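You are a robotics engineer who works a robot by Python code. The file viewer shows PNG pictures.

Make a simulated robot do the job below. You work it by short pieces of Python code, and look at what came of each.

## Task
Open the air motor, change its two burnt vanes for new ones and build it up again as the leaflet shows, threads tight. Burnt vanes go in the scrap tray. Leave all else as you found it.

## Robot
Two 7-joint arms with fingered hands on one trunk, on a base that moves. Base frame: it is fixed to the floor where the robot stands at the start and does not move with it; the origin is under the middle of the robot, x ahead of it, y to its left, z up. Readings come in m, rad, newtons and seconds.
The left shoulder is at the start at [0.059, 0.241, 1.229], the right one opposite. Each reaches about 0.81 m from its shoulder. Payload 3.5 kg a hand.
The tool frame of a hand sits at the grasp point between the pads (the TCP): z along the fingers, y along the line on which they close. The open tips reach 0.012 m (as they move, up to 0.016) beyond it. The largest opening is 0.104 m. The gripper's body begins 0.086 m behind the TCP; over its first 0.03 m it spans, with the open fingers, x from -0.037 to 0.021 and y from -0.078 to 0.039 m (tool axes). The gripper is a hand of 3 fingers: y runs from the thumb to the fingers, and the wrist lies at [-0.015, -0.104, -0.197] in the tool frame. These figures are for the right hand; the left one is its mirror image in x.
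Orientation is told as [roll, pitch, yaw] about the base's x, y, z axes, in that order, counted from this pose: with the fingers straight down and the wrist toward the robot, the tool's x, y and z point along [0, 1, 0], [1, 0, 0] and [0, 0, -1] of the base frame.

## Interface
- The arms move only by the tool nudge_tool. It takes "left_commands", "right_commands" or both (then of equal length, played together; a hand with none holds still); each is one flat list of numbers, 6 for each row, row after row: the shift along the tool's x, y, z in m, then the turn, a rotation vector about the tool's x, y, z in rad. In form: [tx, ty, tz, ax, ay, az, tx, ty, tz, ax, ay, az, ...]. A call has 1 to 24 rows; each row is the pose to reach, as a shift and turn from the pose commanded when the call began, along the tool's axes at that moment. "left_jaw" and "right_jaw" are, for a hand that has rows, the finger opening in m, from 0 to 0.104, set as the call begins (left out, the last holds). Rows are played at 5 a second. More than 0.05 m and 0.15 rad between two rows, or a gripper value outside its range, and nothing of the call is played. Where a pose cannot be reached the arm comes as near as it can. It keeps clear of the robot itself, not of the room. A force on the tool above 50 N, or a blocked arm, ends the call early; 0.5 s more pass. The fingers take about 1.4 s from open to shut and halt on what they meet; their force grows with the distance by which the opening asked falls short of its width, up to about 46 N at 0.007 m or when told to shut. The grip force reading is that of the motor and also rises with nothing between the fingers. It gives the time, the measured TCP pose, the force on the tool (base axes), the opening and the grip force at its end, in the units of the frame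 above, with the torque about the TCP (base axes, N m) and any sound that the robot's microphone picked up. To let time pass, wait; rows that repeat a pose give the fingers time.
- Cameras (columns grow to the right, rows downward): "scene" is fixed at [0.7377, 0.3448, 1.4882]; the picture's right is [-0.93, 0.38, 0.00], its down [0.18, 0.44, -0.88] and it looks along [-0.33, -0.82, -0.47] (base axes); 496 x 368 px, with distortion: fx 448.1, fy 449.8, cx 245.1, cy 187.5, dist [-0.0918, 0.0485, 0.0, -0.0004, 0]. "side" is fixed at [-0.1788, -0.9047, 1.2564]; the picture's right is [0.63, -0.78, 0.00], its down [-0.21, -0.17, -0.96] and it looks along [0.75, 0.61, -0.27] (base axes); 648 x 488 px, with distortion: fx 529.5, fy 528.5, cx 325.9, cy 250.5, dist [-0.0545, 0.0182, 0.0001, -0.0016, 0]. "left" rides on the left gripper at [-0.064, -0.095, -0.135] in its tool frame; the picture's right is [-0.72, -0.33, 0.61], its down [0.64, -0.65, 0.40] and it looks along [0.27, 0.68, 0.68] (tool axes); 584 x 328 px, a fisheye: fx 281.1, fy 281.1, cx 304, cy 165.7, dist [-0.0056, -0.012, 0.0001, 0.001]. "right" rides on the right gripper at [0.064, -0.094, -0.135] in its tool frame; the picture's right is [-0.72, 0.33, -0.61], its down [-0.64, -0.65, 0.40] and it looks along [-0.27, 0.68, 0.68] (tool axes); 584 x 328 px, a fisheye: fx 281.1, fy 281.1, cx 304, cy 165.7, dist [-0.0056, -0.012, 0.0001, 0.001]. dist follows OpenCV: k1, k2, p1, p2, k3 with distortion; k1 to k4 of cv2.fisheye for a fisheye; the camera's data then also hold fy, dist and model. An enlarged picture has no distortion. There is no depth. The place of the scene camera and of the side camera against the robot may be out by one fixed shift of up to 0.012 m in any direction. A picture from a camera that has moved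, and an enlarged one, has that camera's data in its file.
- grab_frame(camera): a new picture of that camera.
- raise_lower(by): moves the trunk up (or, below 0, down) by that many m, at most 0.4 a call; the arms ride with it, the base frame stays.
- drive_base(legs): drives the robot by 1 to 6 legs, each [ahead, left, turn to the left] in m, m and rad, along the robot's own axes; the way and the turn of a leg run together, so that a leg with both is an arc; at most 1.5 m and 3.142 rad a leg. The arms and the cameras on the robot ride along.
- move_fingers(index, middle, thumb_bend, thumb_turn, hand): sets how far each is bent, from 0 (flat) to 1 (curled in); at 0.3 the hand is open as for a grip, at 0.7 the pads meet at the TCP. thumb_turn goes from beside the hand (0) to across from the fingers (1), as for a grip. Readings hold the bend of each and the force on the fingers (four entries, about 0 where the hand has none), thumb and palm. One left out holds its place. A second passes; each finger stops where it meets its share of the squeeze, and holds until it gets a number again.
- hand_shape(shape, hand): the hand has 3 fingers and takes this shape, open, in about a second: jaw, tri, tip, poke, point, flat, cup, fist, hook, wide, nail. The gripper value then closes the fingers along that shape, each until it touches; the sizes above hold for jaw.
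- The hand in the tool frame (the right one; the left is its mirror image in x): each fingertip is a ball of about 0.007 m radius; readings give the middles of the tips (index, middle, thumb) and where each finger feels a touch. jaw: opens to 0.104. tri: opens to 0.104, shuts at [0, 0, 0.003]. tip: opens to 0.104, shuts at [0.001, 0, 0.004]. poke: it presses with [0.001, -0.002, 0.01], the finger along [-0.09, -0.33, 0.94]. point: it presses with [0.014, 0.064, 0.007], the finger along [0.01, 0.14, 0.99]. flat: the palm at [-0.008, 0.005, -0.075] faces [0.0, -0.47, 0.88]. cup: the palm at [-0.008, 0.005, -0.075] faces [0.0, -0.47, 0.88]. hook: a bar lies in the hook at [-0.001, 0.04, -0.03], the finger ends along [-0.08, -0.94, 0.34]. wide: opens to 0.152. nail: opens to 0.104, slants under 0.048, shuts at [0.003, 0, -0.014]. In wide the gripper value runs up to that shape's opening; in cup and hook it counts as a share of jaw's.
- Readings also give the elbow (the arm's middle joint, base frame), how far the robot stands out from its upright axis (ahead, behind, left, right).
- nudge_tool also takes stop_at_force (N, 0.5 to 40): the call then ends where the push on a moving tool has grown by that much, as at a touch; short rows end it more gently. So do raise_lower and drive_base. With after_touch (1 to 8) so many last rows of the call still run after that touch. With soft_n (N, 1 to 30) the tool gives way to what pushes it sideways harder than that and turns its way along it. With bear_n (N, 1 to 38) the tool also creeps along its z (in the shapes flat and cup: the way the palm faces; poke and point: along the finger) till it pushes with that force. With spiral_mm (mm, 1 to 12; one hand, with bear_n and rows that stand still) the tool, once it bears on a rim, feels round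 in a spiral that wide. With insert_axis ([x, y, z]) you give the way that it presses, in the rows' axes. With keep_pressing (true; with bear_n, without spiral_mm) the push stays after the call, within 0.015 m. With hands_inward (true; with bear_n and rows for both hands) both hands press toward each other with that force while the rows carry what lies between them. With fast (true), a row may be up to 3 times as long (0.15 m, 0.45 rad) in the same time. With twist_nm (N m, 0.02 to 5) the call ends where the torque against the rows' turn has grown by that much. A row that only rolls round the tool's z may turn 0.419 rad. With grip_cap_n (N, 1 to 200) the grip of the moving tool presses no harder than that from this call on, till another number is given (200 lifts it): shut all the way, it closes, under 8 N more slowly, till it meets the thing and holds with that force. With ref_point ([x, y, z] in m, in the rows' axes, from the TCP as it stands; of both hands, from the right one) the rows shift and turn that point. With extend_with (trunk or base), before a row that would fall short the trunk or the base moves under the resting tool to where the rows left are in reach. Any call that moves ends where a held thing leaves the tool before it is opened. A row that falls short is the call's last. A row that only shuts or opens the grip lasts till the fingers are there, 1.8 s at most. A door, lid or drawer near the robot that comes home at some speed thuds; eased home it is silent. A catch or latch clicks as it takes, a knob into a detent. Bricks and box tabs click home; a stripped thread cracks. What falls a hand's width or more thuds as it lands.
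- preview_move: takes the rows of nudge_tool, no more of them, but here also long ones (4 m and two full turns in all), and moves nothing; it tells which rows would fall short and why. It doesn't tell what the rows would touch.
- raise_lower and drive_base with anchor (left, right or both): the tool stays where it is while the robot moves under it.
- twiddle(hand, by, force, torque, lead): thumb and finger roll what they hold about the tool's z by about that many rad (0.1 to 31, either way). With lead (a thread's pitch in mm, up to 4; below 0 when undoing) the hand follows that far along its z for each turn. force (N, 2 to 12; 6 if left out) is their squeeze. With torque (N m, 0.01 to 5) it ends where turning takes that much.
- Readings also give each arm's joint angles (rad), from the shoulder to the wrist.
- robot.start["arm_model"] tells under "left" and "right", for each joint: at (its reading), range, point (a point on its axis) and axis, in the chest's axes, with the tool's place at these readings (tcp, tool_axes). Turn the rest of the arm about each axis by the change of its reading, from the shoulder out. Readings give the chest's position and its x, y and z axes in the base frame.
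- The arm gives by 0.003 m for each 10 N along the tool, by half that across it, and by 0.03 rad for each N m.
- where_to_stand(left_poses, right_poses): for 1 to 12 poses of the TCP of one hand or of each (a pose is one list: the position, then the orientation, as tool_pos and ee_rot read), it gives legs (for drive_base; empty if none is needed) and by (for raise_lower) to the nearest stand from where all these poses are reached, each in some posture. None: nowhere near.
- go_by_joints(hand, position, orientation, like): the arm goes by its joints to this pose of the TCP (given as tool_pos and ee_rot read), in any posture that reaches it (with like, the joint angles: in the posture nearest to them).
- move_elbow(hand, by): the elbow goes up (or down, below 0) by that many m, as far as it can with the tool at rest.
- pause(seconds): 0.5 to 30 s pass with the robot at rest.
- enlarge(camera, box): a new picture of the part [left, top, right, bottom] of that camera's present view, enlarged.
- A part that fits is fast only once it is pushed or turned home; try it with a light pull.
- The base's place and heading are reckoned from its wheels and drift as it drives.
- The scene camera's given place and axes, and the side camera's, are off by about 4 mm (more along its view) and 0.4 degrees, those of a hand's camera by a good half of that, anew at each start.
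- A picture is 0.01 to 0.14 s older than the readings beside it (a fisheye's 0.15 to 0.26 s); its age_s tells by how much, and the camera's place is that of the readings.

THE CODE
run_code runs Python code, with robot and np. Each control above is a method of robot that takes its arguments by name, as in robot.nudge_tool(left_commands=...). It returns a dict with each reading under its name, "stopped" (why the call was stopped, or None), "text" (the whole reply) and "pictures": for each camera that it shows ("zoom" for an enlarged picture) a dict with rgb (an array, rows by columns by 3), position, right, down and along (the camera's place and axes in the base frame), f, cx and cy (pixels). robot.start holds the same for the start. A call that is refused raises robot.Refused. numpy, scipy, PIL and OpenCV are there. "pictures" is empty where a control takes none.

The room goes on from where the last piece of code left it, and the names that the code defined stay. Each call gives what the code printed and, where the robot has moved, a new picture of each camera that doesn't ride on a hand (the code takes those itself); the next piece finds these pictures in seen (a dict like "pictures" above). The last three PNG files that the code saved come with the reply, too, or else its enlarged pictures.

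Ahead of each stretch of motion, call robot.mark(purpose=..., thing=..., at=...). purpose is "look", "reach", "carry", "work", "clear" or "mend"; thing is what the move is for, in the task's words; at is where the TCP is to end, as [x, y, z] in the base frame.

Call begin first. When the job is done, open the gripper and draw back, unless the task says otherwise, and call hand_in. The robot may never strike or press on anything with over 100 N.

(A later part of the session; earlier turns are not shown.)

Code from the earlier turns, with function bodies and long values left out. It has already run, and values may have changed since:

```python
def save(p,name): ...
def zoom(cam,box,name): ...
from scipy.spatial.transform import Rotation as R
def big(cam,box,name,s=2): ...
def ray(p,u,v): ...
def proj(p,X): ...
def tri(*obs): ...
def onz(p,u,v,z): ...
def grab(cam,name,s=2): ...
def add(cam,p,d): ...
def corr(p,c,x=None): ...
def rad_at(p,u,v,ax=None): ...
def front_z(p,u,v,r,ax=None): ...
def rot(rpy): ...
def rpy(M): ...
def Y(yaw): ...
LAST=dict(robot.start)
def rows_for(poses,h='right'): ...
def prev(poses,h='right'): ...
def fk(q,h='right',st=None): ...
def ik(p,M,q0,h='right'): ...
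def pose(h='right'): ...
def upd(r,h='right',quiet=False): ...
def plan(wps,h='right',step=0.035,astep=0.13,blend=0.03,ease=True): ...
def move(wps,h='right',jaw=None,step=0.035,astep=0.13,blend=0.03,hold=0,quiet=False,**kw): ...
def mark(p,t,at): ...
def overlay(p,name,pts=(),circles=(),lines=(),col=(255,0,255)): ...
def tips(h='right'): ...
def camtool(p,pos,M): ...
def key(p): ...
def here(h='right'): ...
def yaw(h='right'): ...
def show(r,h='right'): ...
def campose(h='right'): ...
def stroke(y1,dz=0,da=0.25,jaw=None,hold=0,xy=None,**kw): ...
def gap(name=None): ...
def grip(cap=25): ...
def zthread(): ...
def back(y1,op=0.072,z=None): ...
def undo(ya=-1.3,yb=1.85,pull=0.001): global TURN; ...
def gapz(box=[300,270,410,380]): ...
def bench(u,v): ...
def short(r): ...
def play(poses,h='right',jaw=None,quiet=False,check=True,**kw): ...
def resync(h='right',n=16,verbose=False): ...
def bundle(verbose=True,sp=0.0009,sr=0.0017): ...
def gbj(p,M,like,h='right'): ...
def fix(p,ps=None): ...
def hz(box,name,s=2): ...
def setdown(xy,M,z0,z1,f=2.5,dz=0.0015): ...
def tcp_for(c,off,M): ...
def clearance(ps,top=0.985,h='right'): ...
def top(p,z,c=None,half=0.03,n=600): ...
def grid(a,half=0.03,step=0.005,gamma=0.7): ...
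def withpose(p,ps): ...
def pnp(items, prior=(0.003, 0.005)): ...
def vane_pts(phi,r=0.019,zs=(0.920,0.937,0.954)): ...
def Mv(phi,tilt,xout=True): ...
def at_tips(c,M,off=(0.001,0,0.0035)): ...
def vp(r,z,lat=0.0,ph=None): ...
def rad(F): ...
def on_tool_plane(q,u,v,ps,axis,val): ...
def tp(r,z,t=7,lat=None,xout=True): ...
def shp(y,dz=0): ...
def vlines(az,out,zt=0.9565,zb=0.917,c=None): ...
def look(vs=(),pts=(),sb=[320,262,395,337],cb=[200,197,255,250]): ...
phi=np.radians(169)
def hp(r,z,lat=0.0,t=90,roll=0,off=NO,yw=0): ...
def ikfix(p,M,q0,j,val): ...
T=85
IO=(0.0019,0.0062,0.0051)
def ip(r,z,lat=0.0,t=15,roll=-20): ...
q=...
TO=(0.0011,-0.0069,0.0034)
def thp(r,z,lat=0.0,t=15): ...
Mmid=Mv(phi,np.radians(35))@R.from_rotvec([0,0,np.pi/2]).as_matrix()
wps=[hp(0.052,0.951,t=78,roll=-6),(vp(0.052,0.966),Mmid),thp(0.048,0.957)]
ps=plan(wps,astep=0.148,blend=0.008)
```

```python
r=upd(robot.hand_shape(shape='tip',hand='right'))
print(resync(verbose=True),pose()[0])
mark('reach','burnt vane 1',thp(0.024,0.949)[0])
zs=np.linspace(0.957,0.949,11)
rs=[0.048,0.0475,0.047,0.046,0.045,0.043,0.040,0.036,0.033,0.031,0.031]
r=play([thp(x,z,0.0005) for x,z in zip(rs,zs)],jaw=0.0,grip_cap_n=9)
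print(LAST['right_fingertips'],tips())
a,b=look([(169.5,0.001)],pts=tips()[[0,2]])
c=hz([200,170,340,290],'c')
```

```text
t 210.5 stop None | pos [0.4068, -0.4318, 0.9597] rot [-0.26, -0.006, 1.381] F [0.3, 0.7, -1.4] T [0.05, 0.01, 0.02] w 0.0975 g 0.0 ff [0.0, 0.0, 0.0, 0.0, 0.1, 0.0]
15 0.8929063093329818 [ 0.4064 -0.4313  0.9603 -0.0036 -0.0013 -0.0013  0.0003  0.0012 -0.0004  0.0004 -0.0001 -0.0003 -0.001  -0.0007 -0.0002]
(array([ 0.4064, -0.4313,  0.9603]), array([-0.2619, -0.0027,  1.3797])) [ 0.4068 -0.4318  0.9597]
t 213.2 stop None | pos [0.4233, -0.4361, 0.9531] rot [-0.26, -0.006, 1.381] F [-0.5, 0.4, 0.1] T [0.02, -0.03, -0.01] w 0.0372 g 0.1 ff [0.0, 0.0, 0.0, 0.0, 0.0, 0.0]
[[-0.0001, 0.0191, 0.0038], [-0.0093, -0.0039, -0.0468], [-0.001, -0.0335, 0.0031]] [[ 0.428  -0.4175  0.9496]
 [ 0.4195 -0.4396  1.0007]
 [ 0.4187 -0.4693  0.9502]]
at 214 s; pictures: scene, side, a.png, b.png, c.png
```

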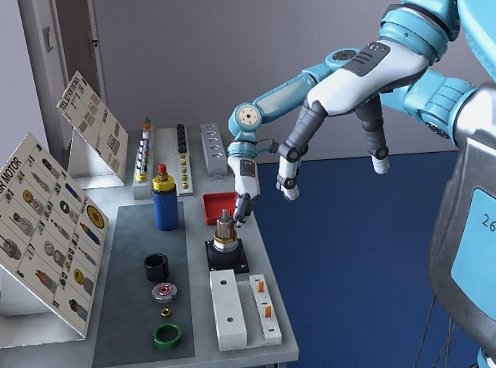

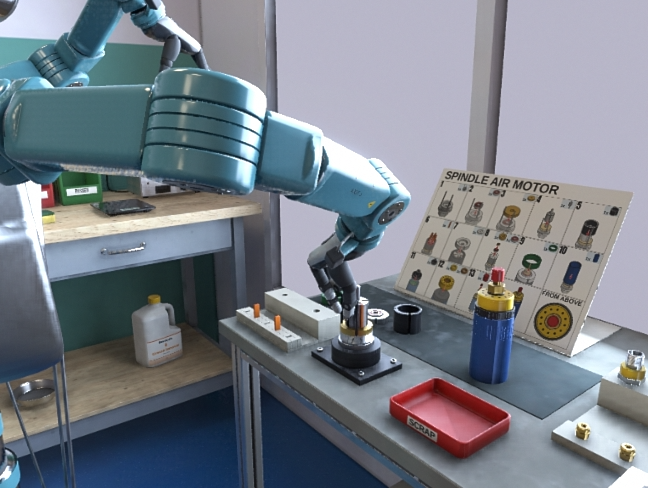

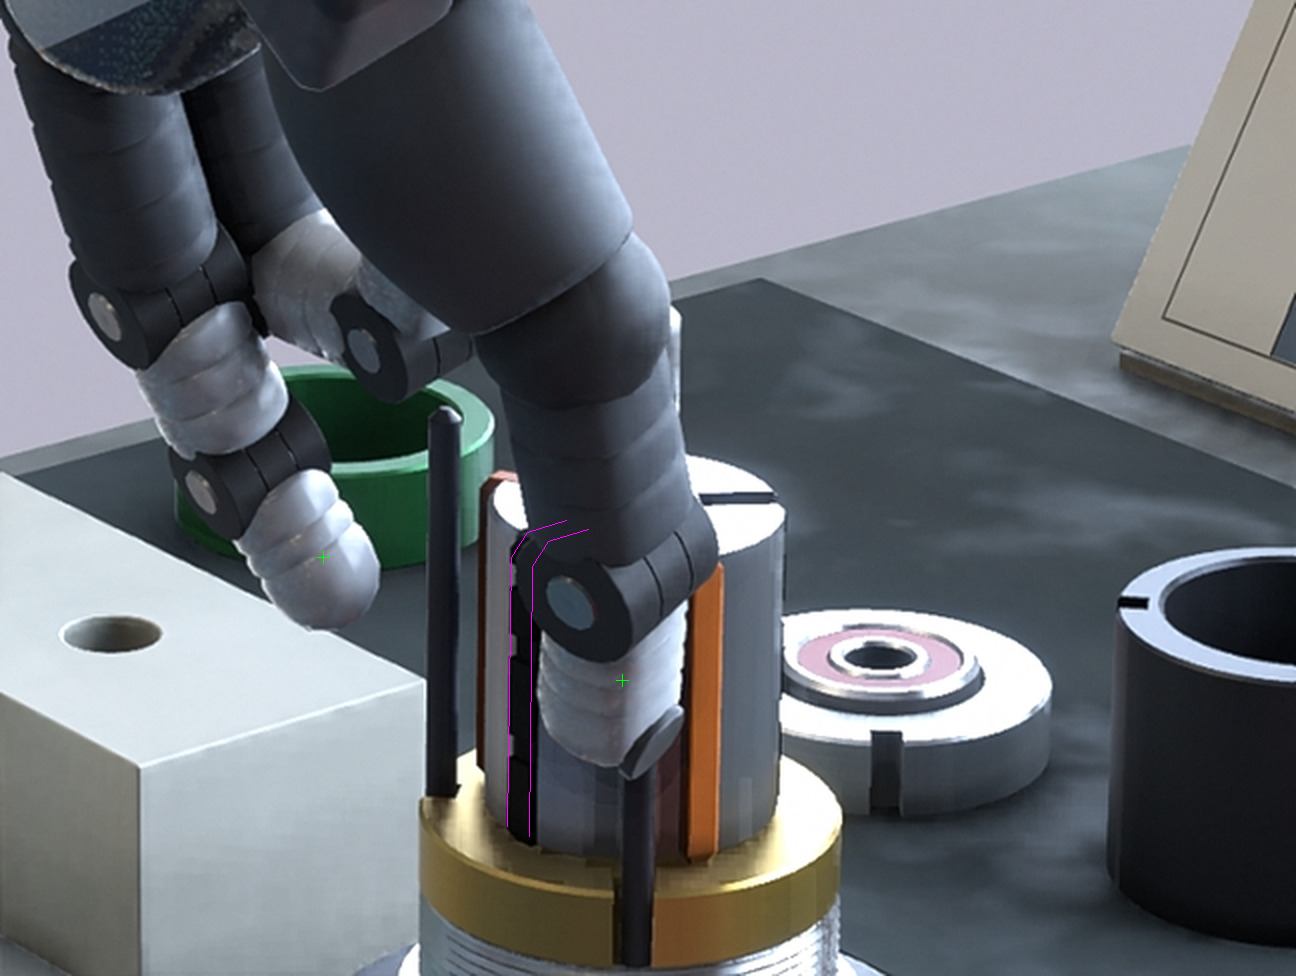

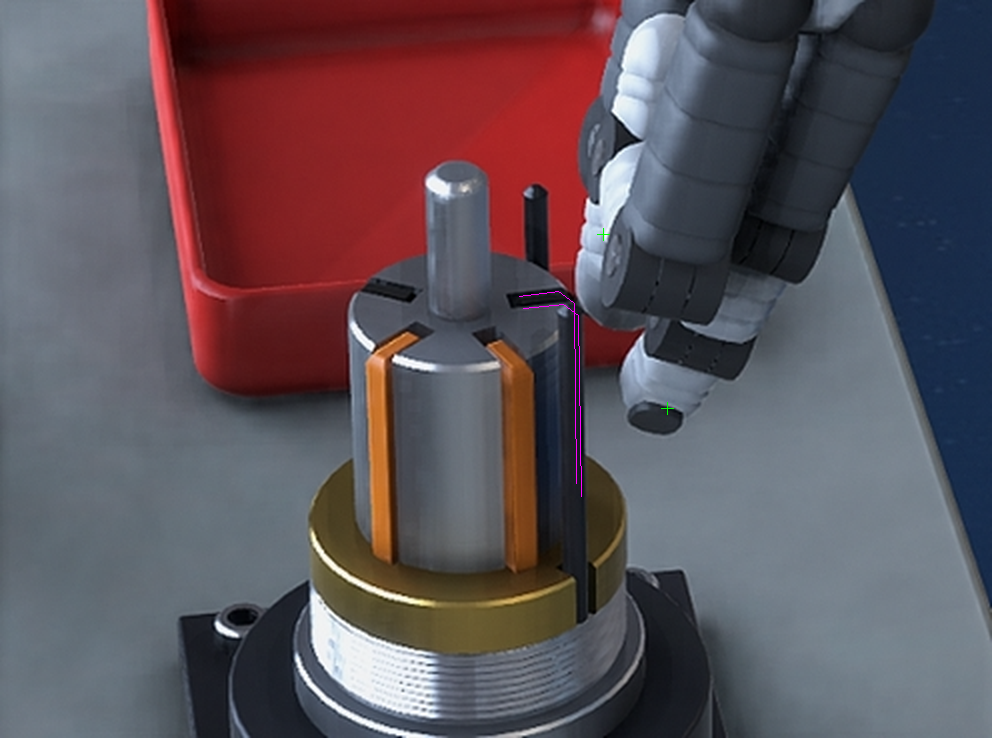

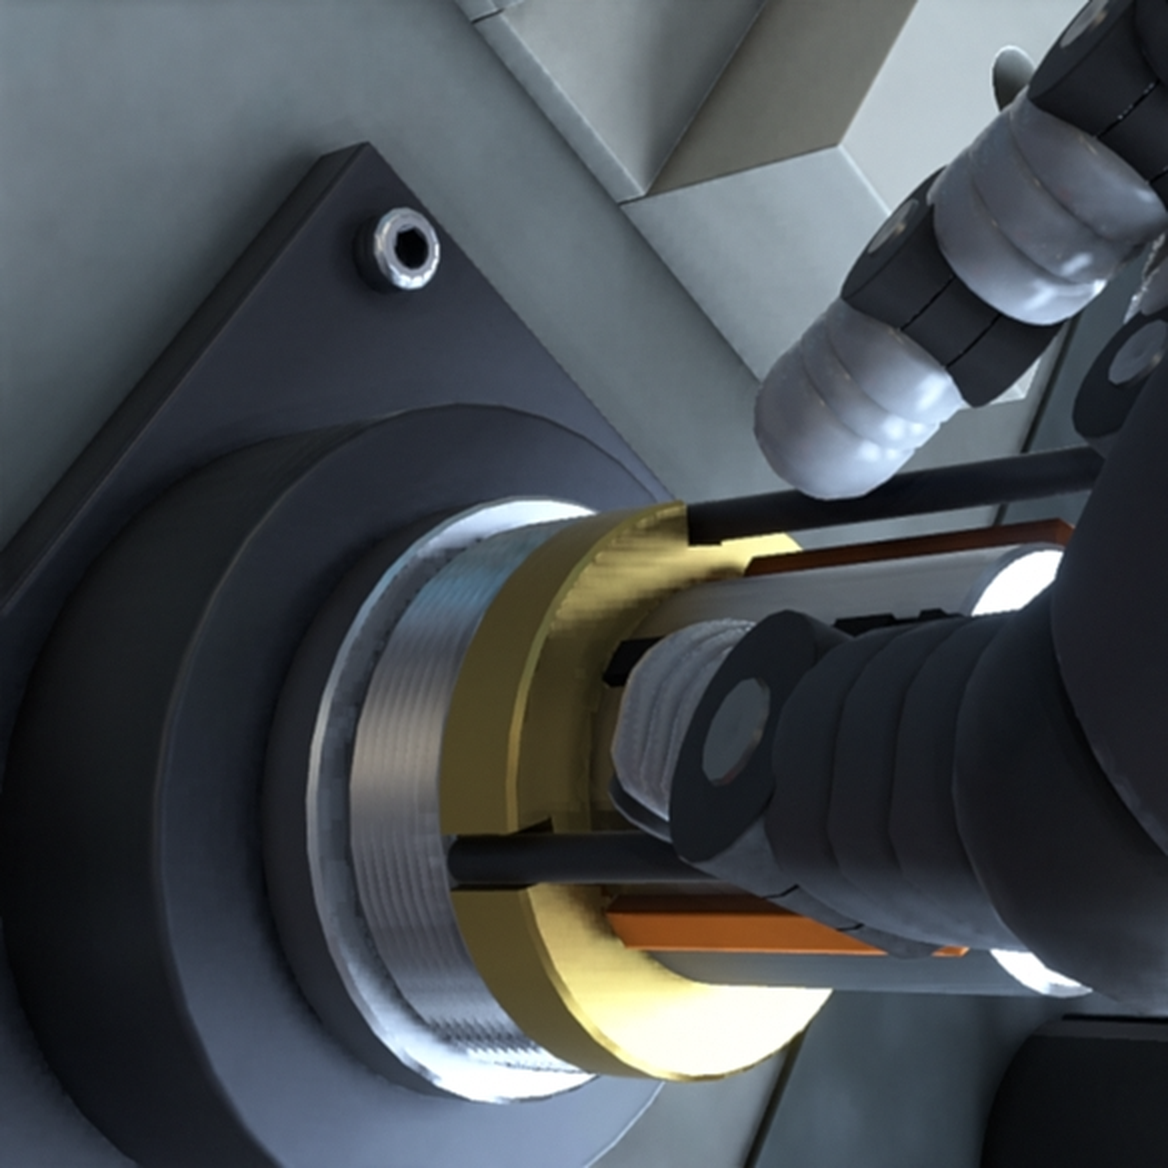

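```python
r=play([here()],jaw=0.0,grip_cap_n=9)
print(LAST['right_fingertips'],tips())
a,b=look([(169.5,0.001)],pts=tips()[[0,2]])
c=hz([200,170,340,290],'c')
```

```text
t 214.8 stop None | pos [0.4234, -0.4362, 0.953] rot [-0.26, -0.006, 1.381] F [0.07, 0.13, 0.0] T [-0.01, -0.01, 0.02] w 0.0003 g 3.3 ff [0.0, 0.0, 0.0, 0.0, 0.1, 0.0]
[[0.0021, 0.0028, 0.0042], [-0.0093, -0.0039, -0.0468], [0.0004, -0.0084, 0.0029]] [[ 0.423  -0.4332  0.9484]
 [ 0.4196 -0.4397  1.0006]
 [ 0.4222 -0.4445  0.95  ]]
at 215 s; pictures: scene, side, a.png, b.png, c.png
```

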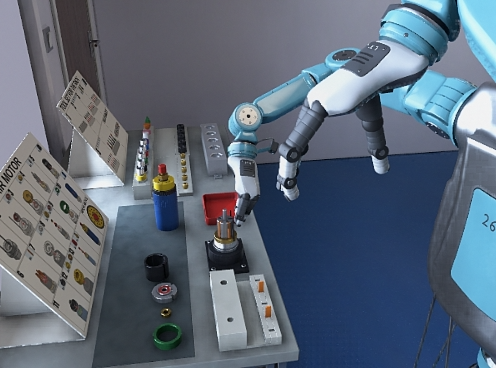

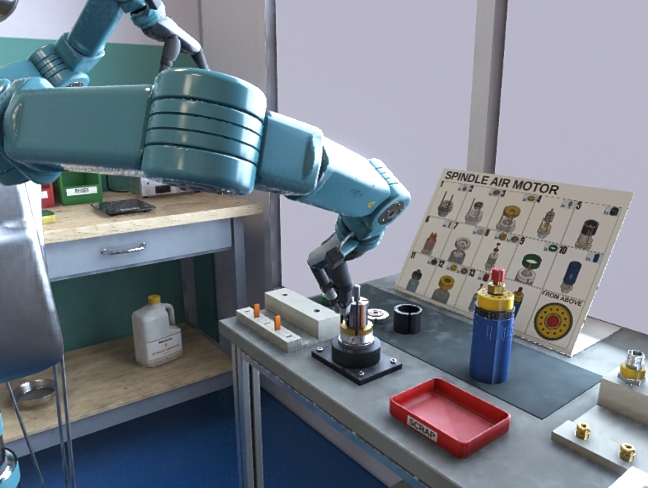

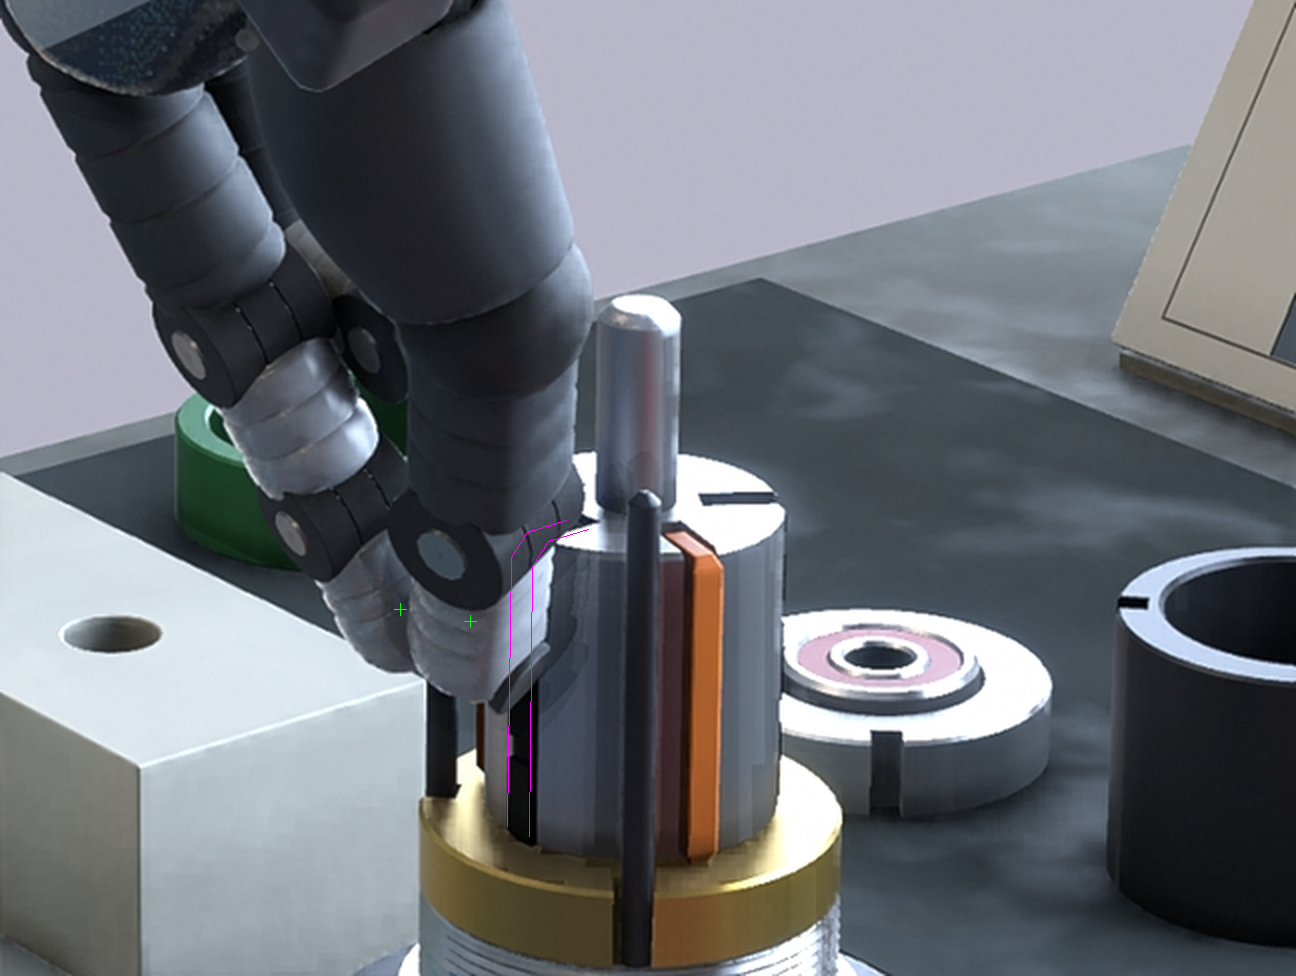

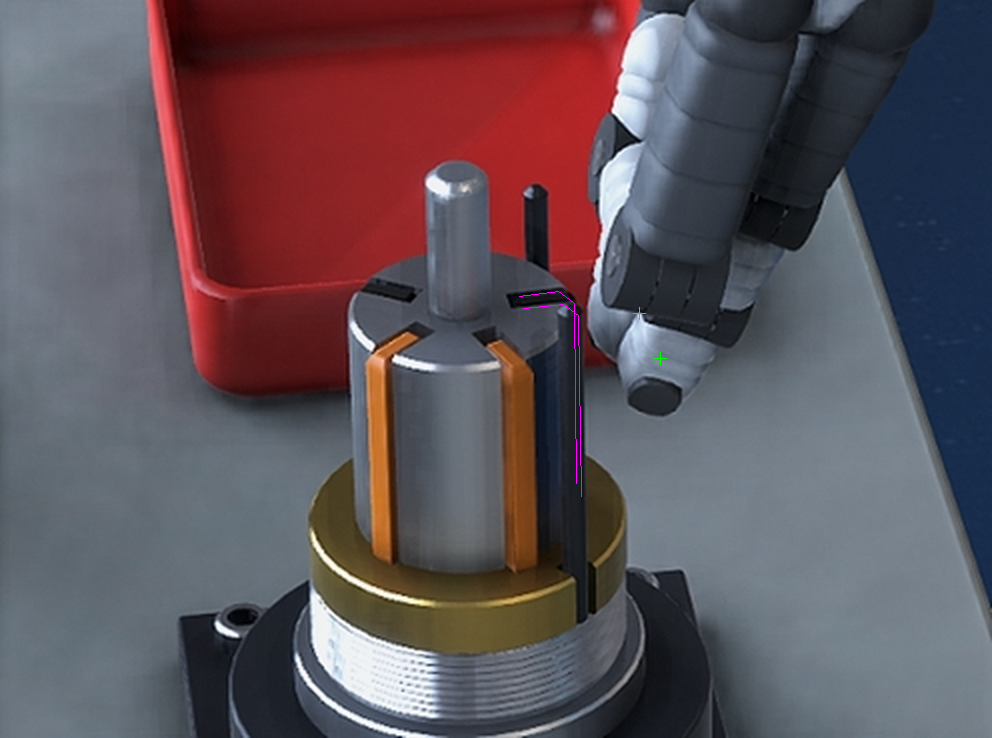

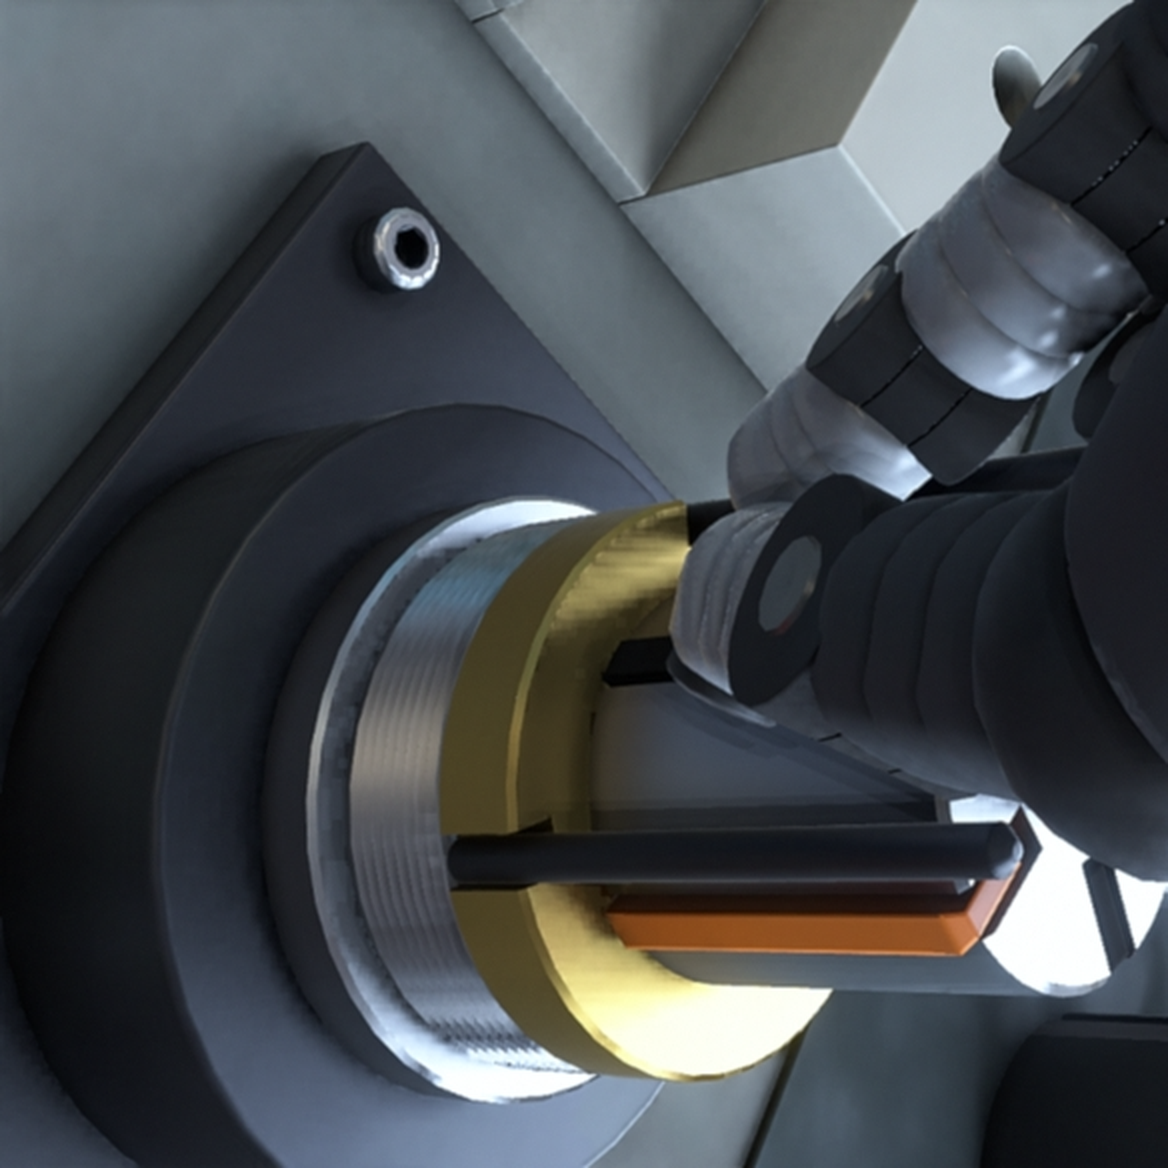

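```python
L0=-0.002
r=play([thp(0.0295,0.9495,-0.001),thp(0.0275,0.9495,L0),thp(0.026,0.9495,L0),thp(0.0245,0.9495,L0),thp(0.0238,0.9495,L0),thp(0.0238,0.9495,L0),thp(0.0238,0.9495,L0)],grip_cap_n=3)
print(LAST['right_fingertips'],tips(),rad(LAST['right_mean force']))
a,b=look([(169.5,0.0)],pts=tips()[[0,2]])
```

```text
t 216.5 stop None | pos [0.4304, -0.4338, 0.9525] rot [-0.259, -0.006, 1.379] F [-1.89, 0.21, 0.0] T [-0.01, 0.02, -0.03] w 0.0003 g 2.8 ff [0.0, 0.0, 0.1, 0.0, 0.0, 0.1]
[[0.0018, 0.002, 0.0043], [-0.0094, -0.0045, -0.0533], [0.0005, -0.0073, 0.0023]] [[ 0.4302 -0.4317  0.9479]
 [ 0.425  -0.4377  1.0064]
 [ 0.4291 -0.441   0.9501]] [1.9  0.15 0.  ]
at 217 s; pictures: scene, side, a.png, b.png
```

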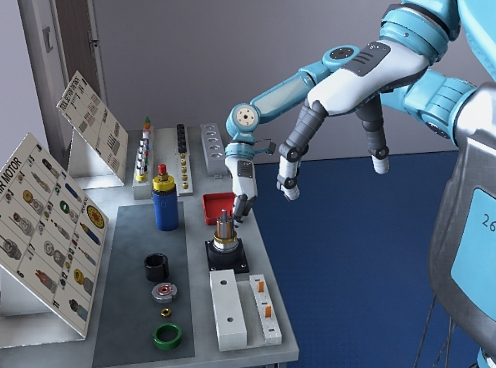

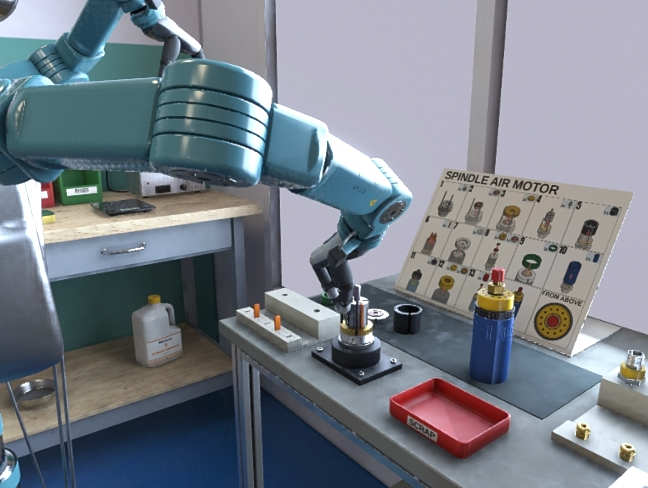

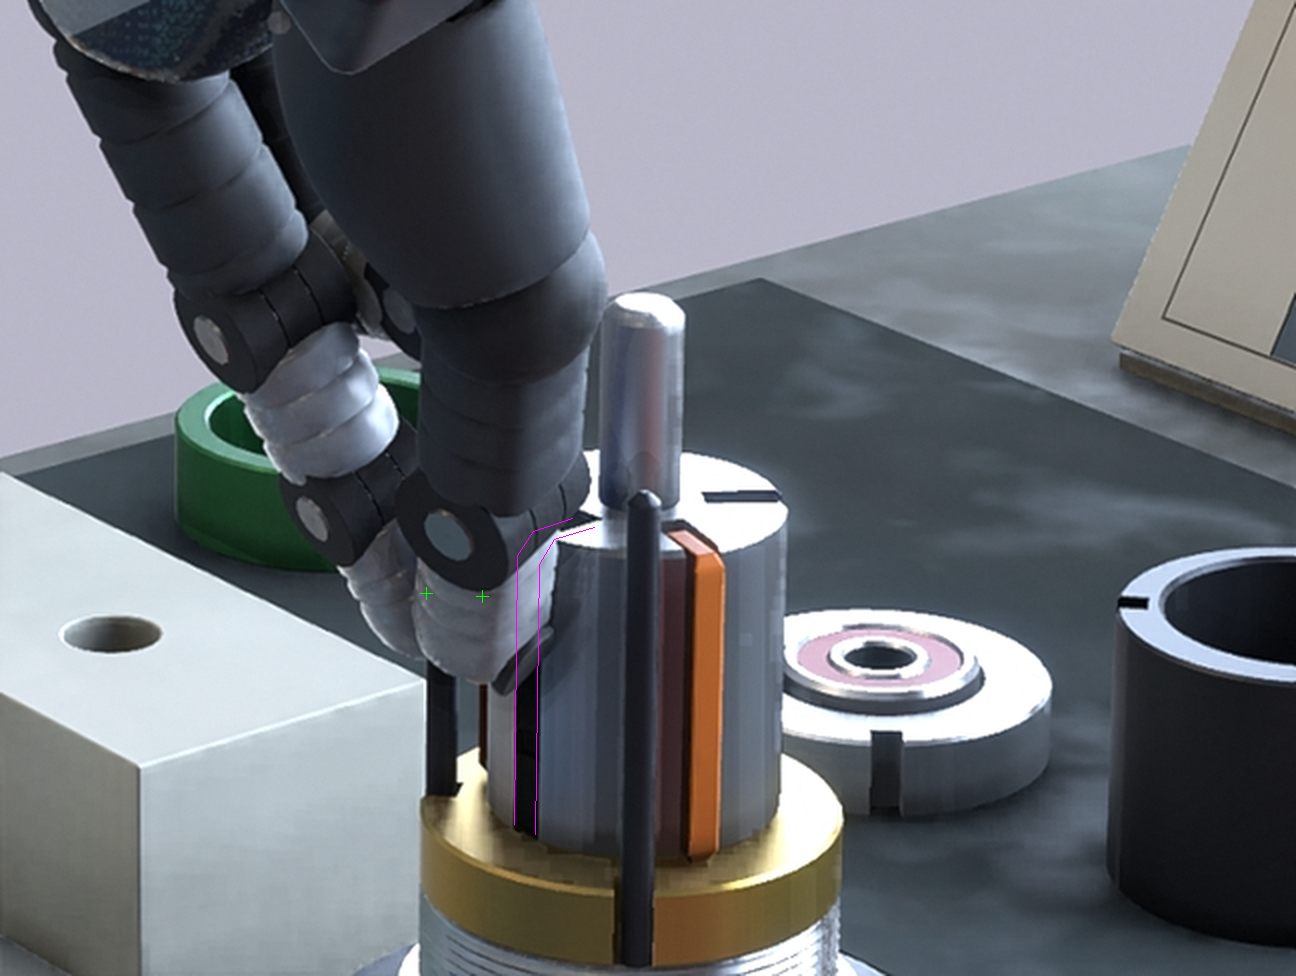

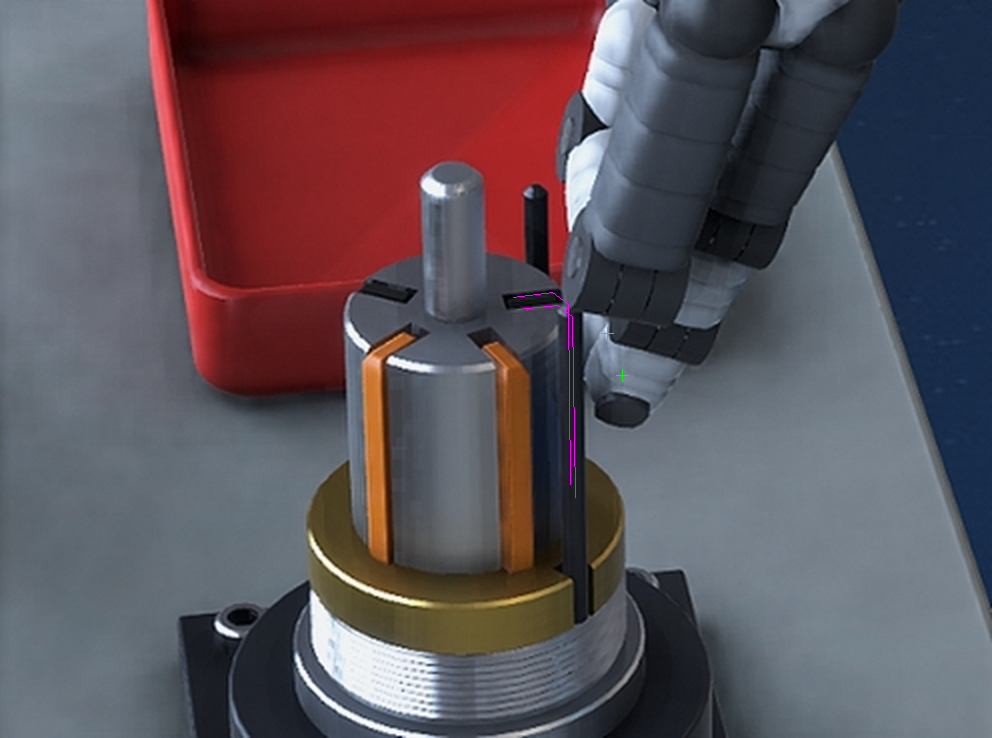

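```python
print(LAST['text'])
a=corr(big('side',[338,298,366,319],'a'),'side')
c=hz([240,205,310,275],'c')
b=corr(big('scene',[224,212,244,232],'b'),'scene')
```

```text
t: 216.5
left_tool_pos: [0.4818, -0.0017, 1.2802]
left_ee_rot: [-0.001, -0.001, -0.001]
left_contact_force: [0.4, 0.9, 0.6]
left_mean force: [-0.43, -0.02, -0.25]
left_ft_torque: [-0.01, -0.03, 0.01]
left_grip_width: 0.1037
left_grasp_force: 0.0
left_shape: jaw
left_bend: [0.3, 0.3, 0.3, 0.97]
left_finger forces: [0.0, 0.0, 0.0, 0.0, 0.0, 0.0]
left_fingertips: [[-0.0057, 0.0583, 0.0025], [0.011, 0.0591, 0.0045], [0.0007, -0.059, 0.0016]]
left_joint angles: [1.948, 0.089, -1.025, 1.496, 1.112, -2.012, 1.197]
left_elbow: [0.3463, 0.2448, 1.3193]
right_tool_pos: [0.4304, -0.4338, 0.9525]
right_ee_rot: [-0.259, -0.006, 1.379]
right_contact_force: [-2.7, -0.1, 0.0]
right_mean force: [-1.89, 0.21, 0.0]
right_ft_torque: [-0.01, 0.02, -0.03]
right_grip_width: 0.0003
right_grasp_force: 2.8
right_shape: tip
right_bend: [0.7, 0.97, 0.7, 1.0]
right_finger forces: [0.0, 0.0, 0.1, 0.0, 0.0, 0.1]
right_fingertips: [[0.0018, 0.002, 0.0043], [-0.0094, -0.0045, -0.0533], [0.0005, -0.0073, 0.0023]]
right_joint angles: [-0.784, 1.676, 0.56, 1.646, 2.318, -0.899, -1.684]
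right_elbow: [0.1113, -0.5374, 1.237]
right joints allow a turn about the tool's z of: [0.873, -2.269]
trunk travel left (down, up): [-0.324, 0.43]
robot x, y, heading: [-0.0018, -0.0007, 0.003]
stands out: [0.557, 0.24, 0.311, 0.608]
chest position: [0.0388, -0.0007, 1.2303]
chest axes: [[0.994, 0.0, -0.1092], [0.0, 1.0, 0.0], [0.1092, 0.0, 0.994]]
at 217 s; pictures: a.png, c.png, b.png
```

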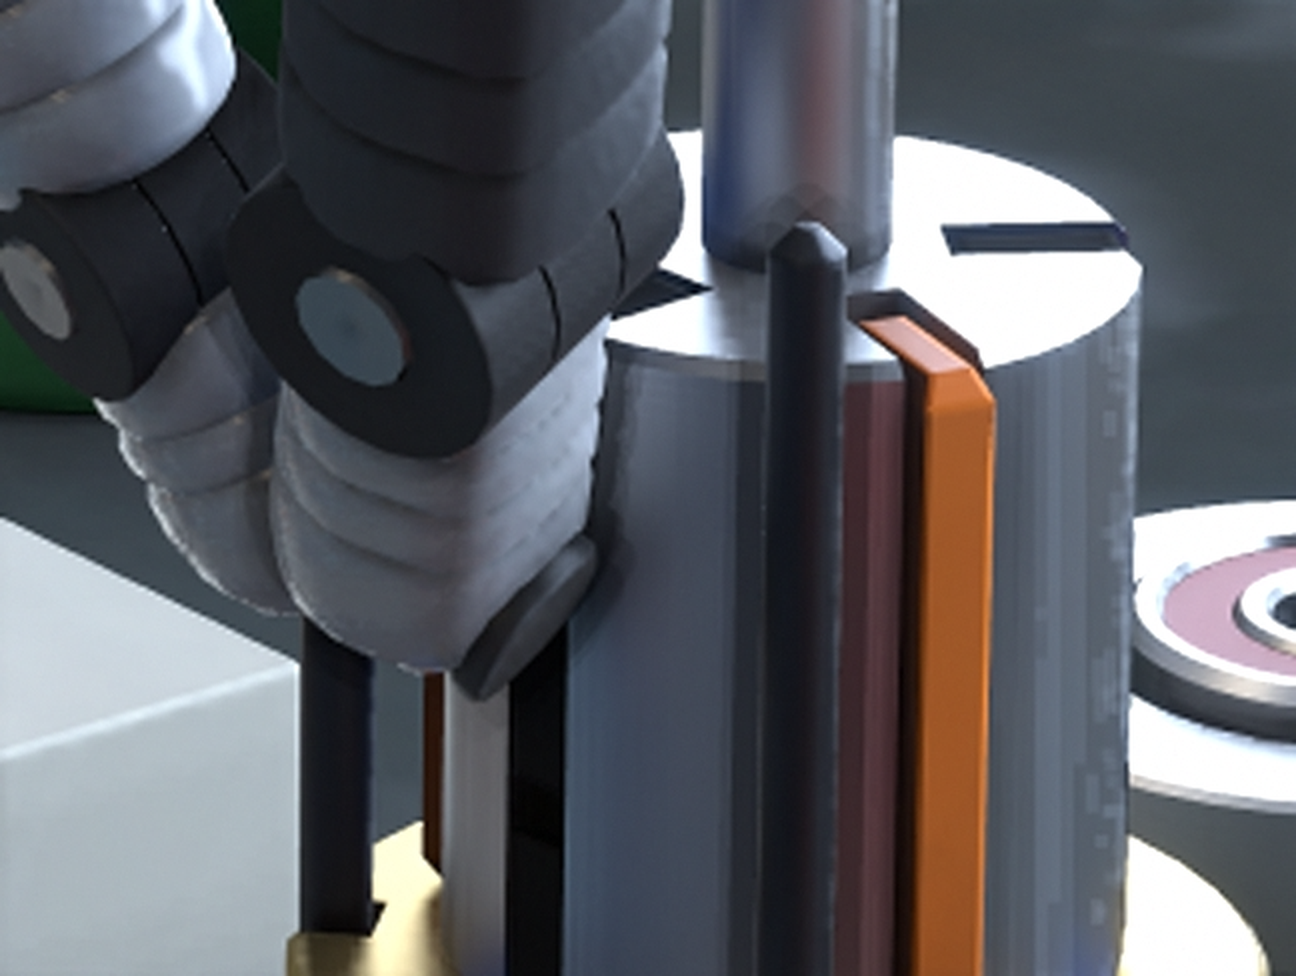

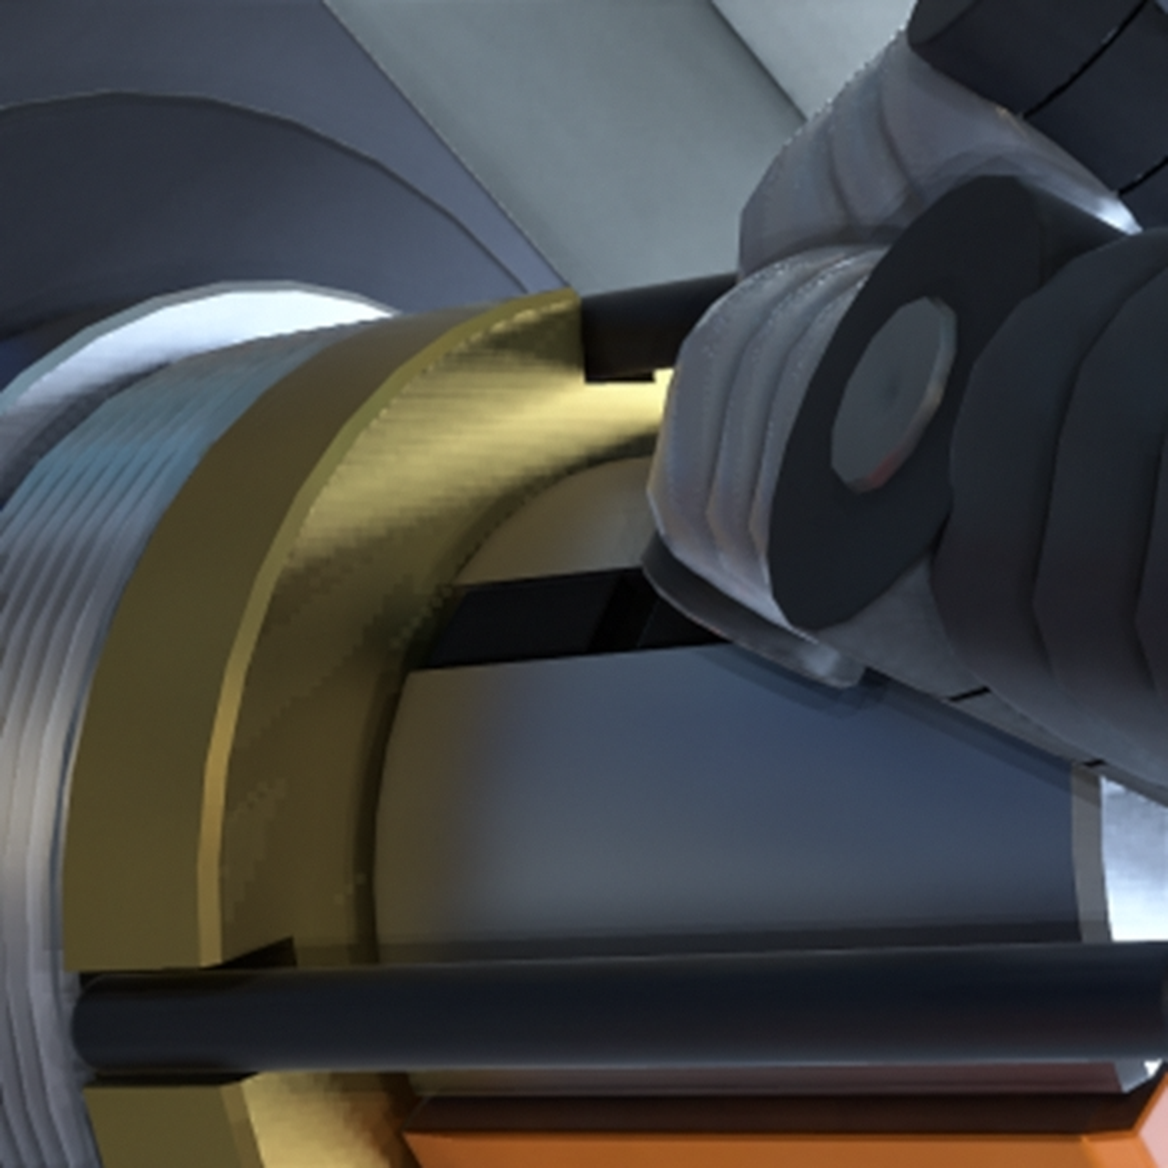

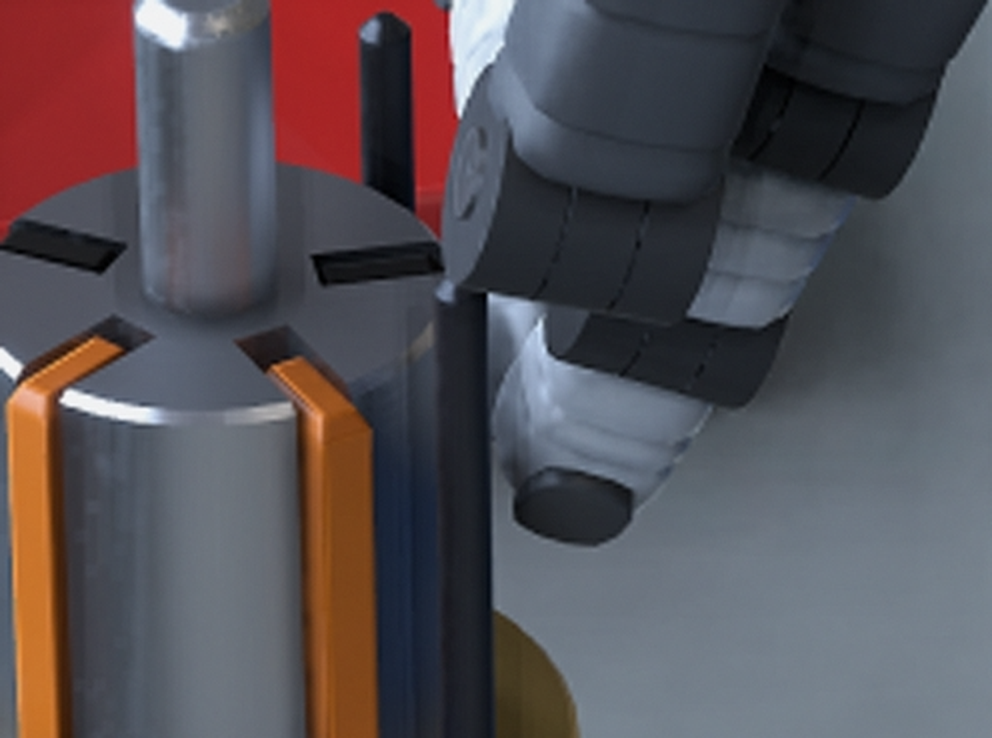

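```python
mark('work','burnt vane 1: slide it up its slot',thp(0.0238,0.9575,-0.001)[0])
L0=-0.0008
r=play([thp(0.0238,0.9515,-0.0014),thp(0.0238,0.9545,L0),thp(0.0238,0.9575,L0),thp(0.0238,0.9575,L0),thp(0.0238,0.9575,L0)])
print(LAST['right_fingertips'],tips(),rad(LAST['right_mean force']))
a,b=look([],pts=tips()[[0,2]])
c=hz([200,170,340,290],'c')
```

```text
t 217.6 stop None | pos [0.4299, -0.4355, 0.9614] rot [-0.26, -0.006, 1.381] F [-0.96, 0.62, -0.12] T [-0.01, 0.03, 0.01] w 0.0003 g 3.2 ff [0.0, 0.0, 0.1, 0.0, 0.0, 0.0]
[[0.0018, 0.002, 0.0043], [-0.0094, -0.0045, -0.0533], [0.0005, -0.0073, 0.0023]] [[ 0.4297 -0.4334  0.9568]
 [ 0.4245 -0.4394  1.0153]
 [ 0.4286 -0.4427  0.959 ]] [ 1.06 -0.43 -0.12]
at 218 s; pictures: scene, side, a.png, b.png, c.png
```

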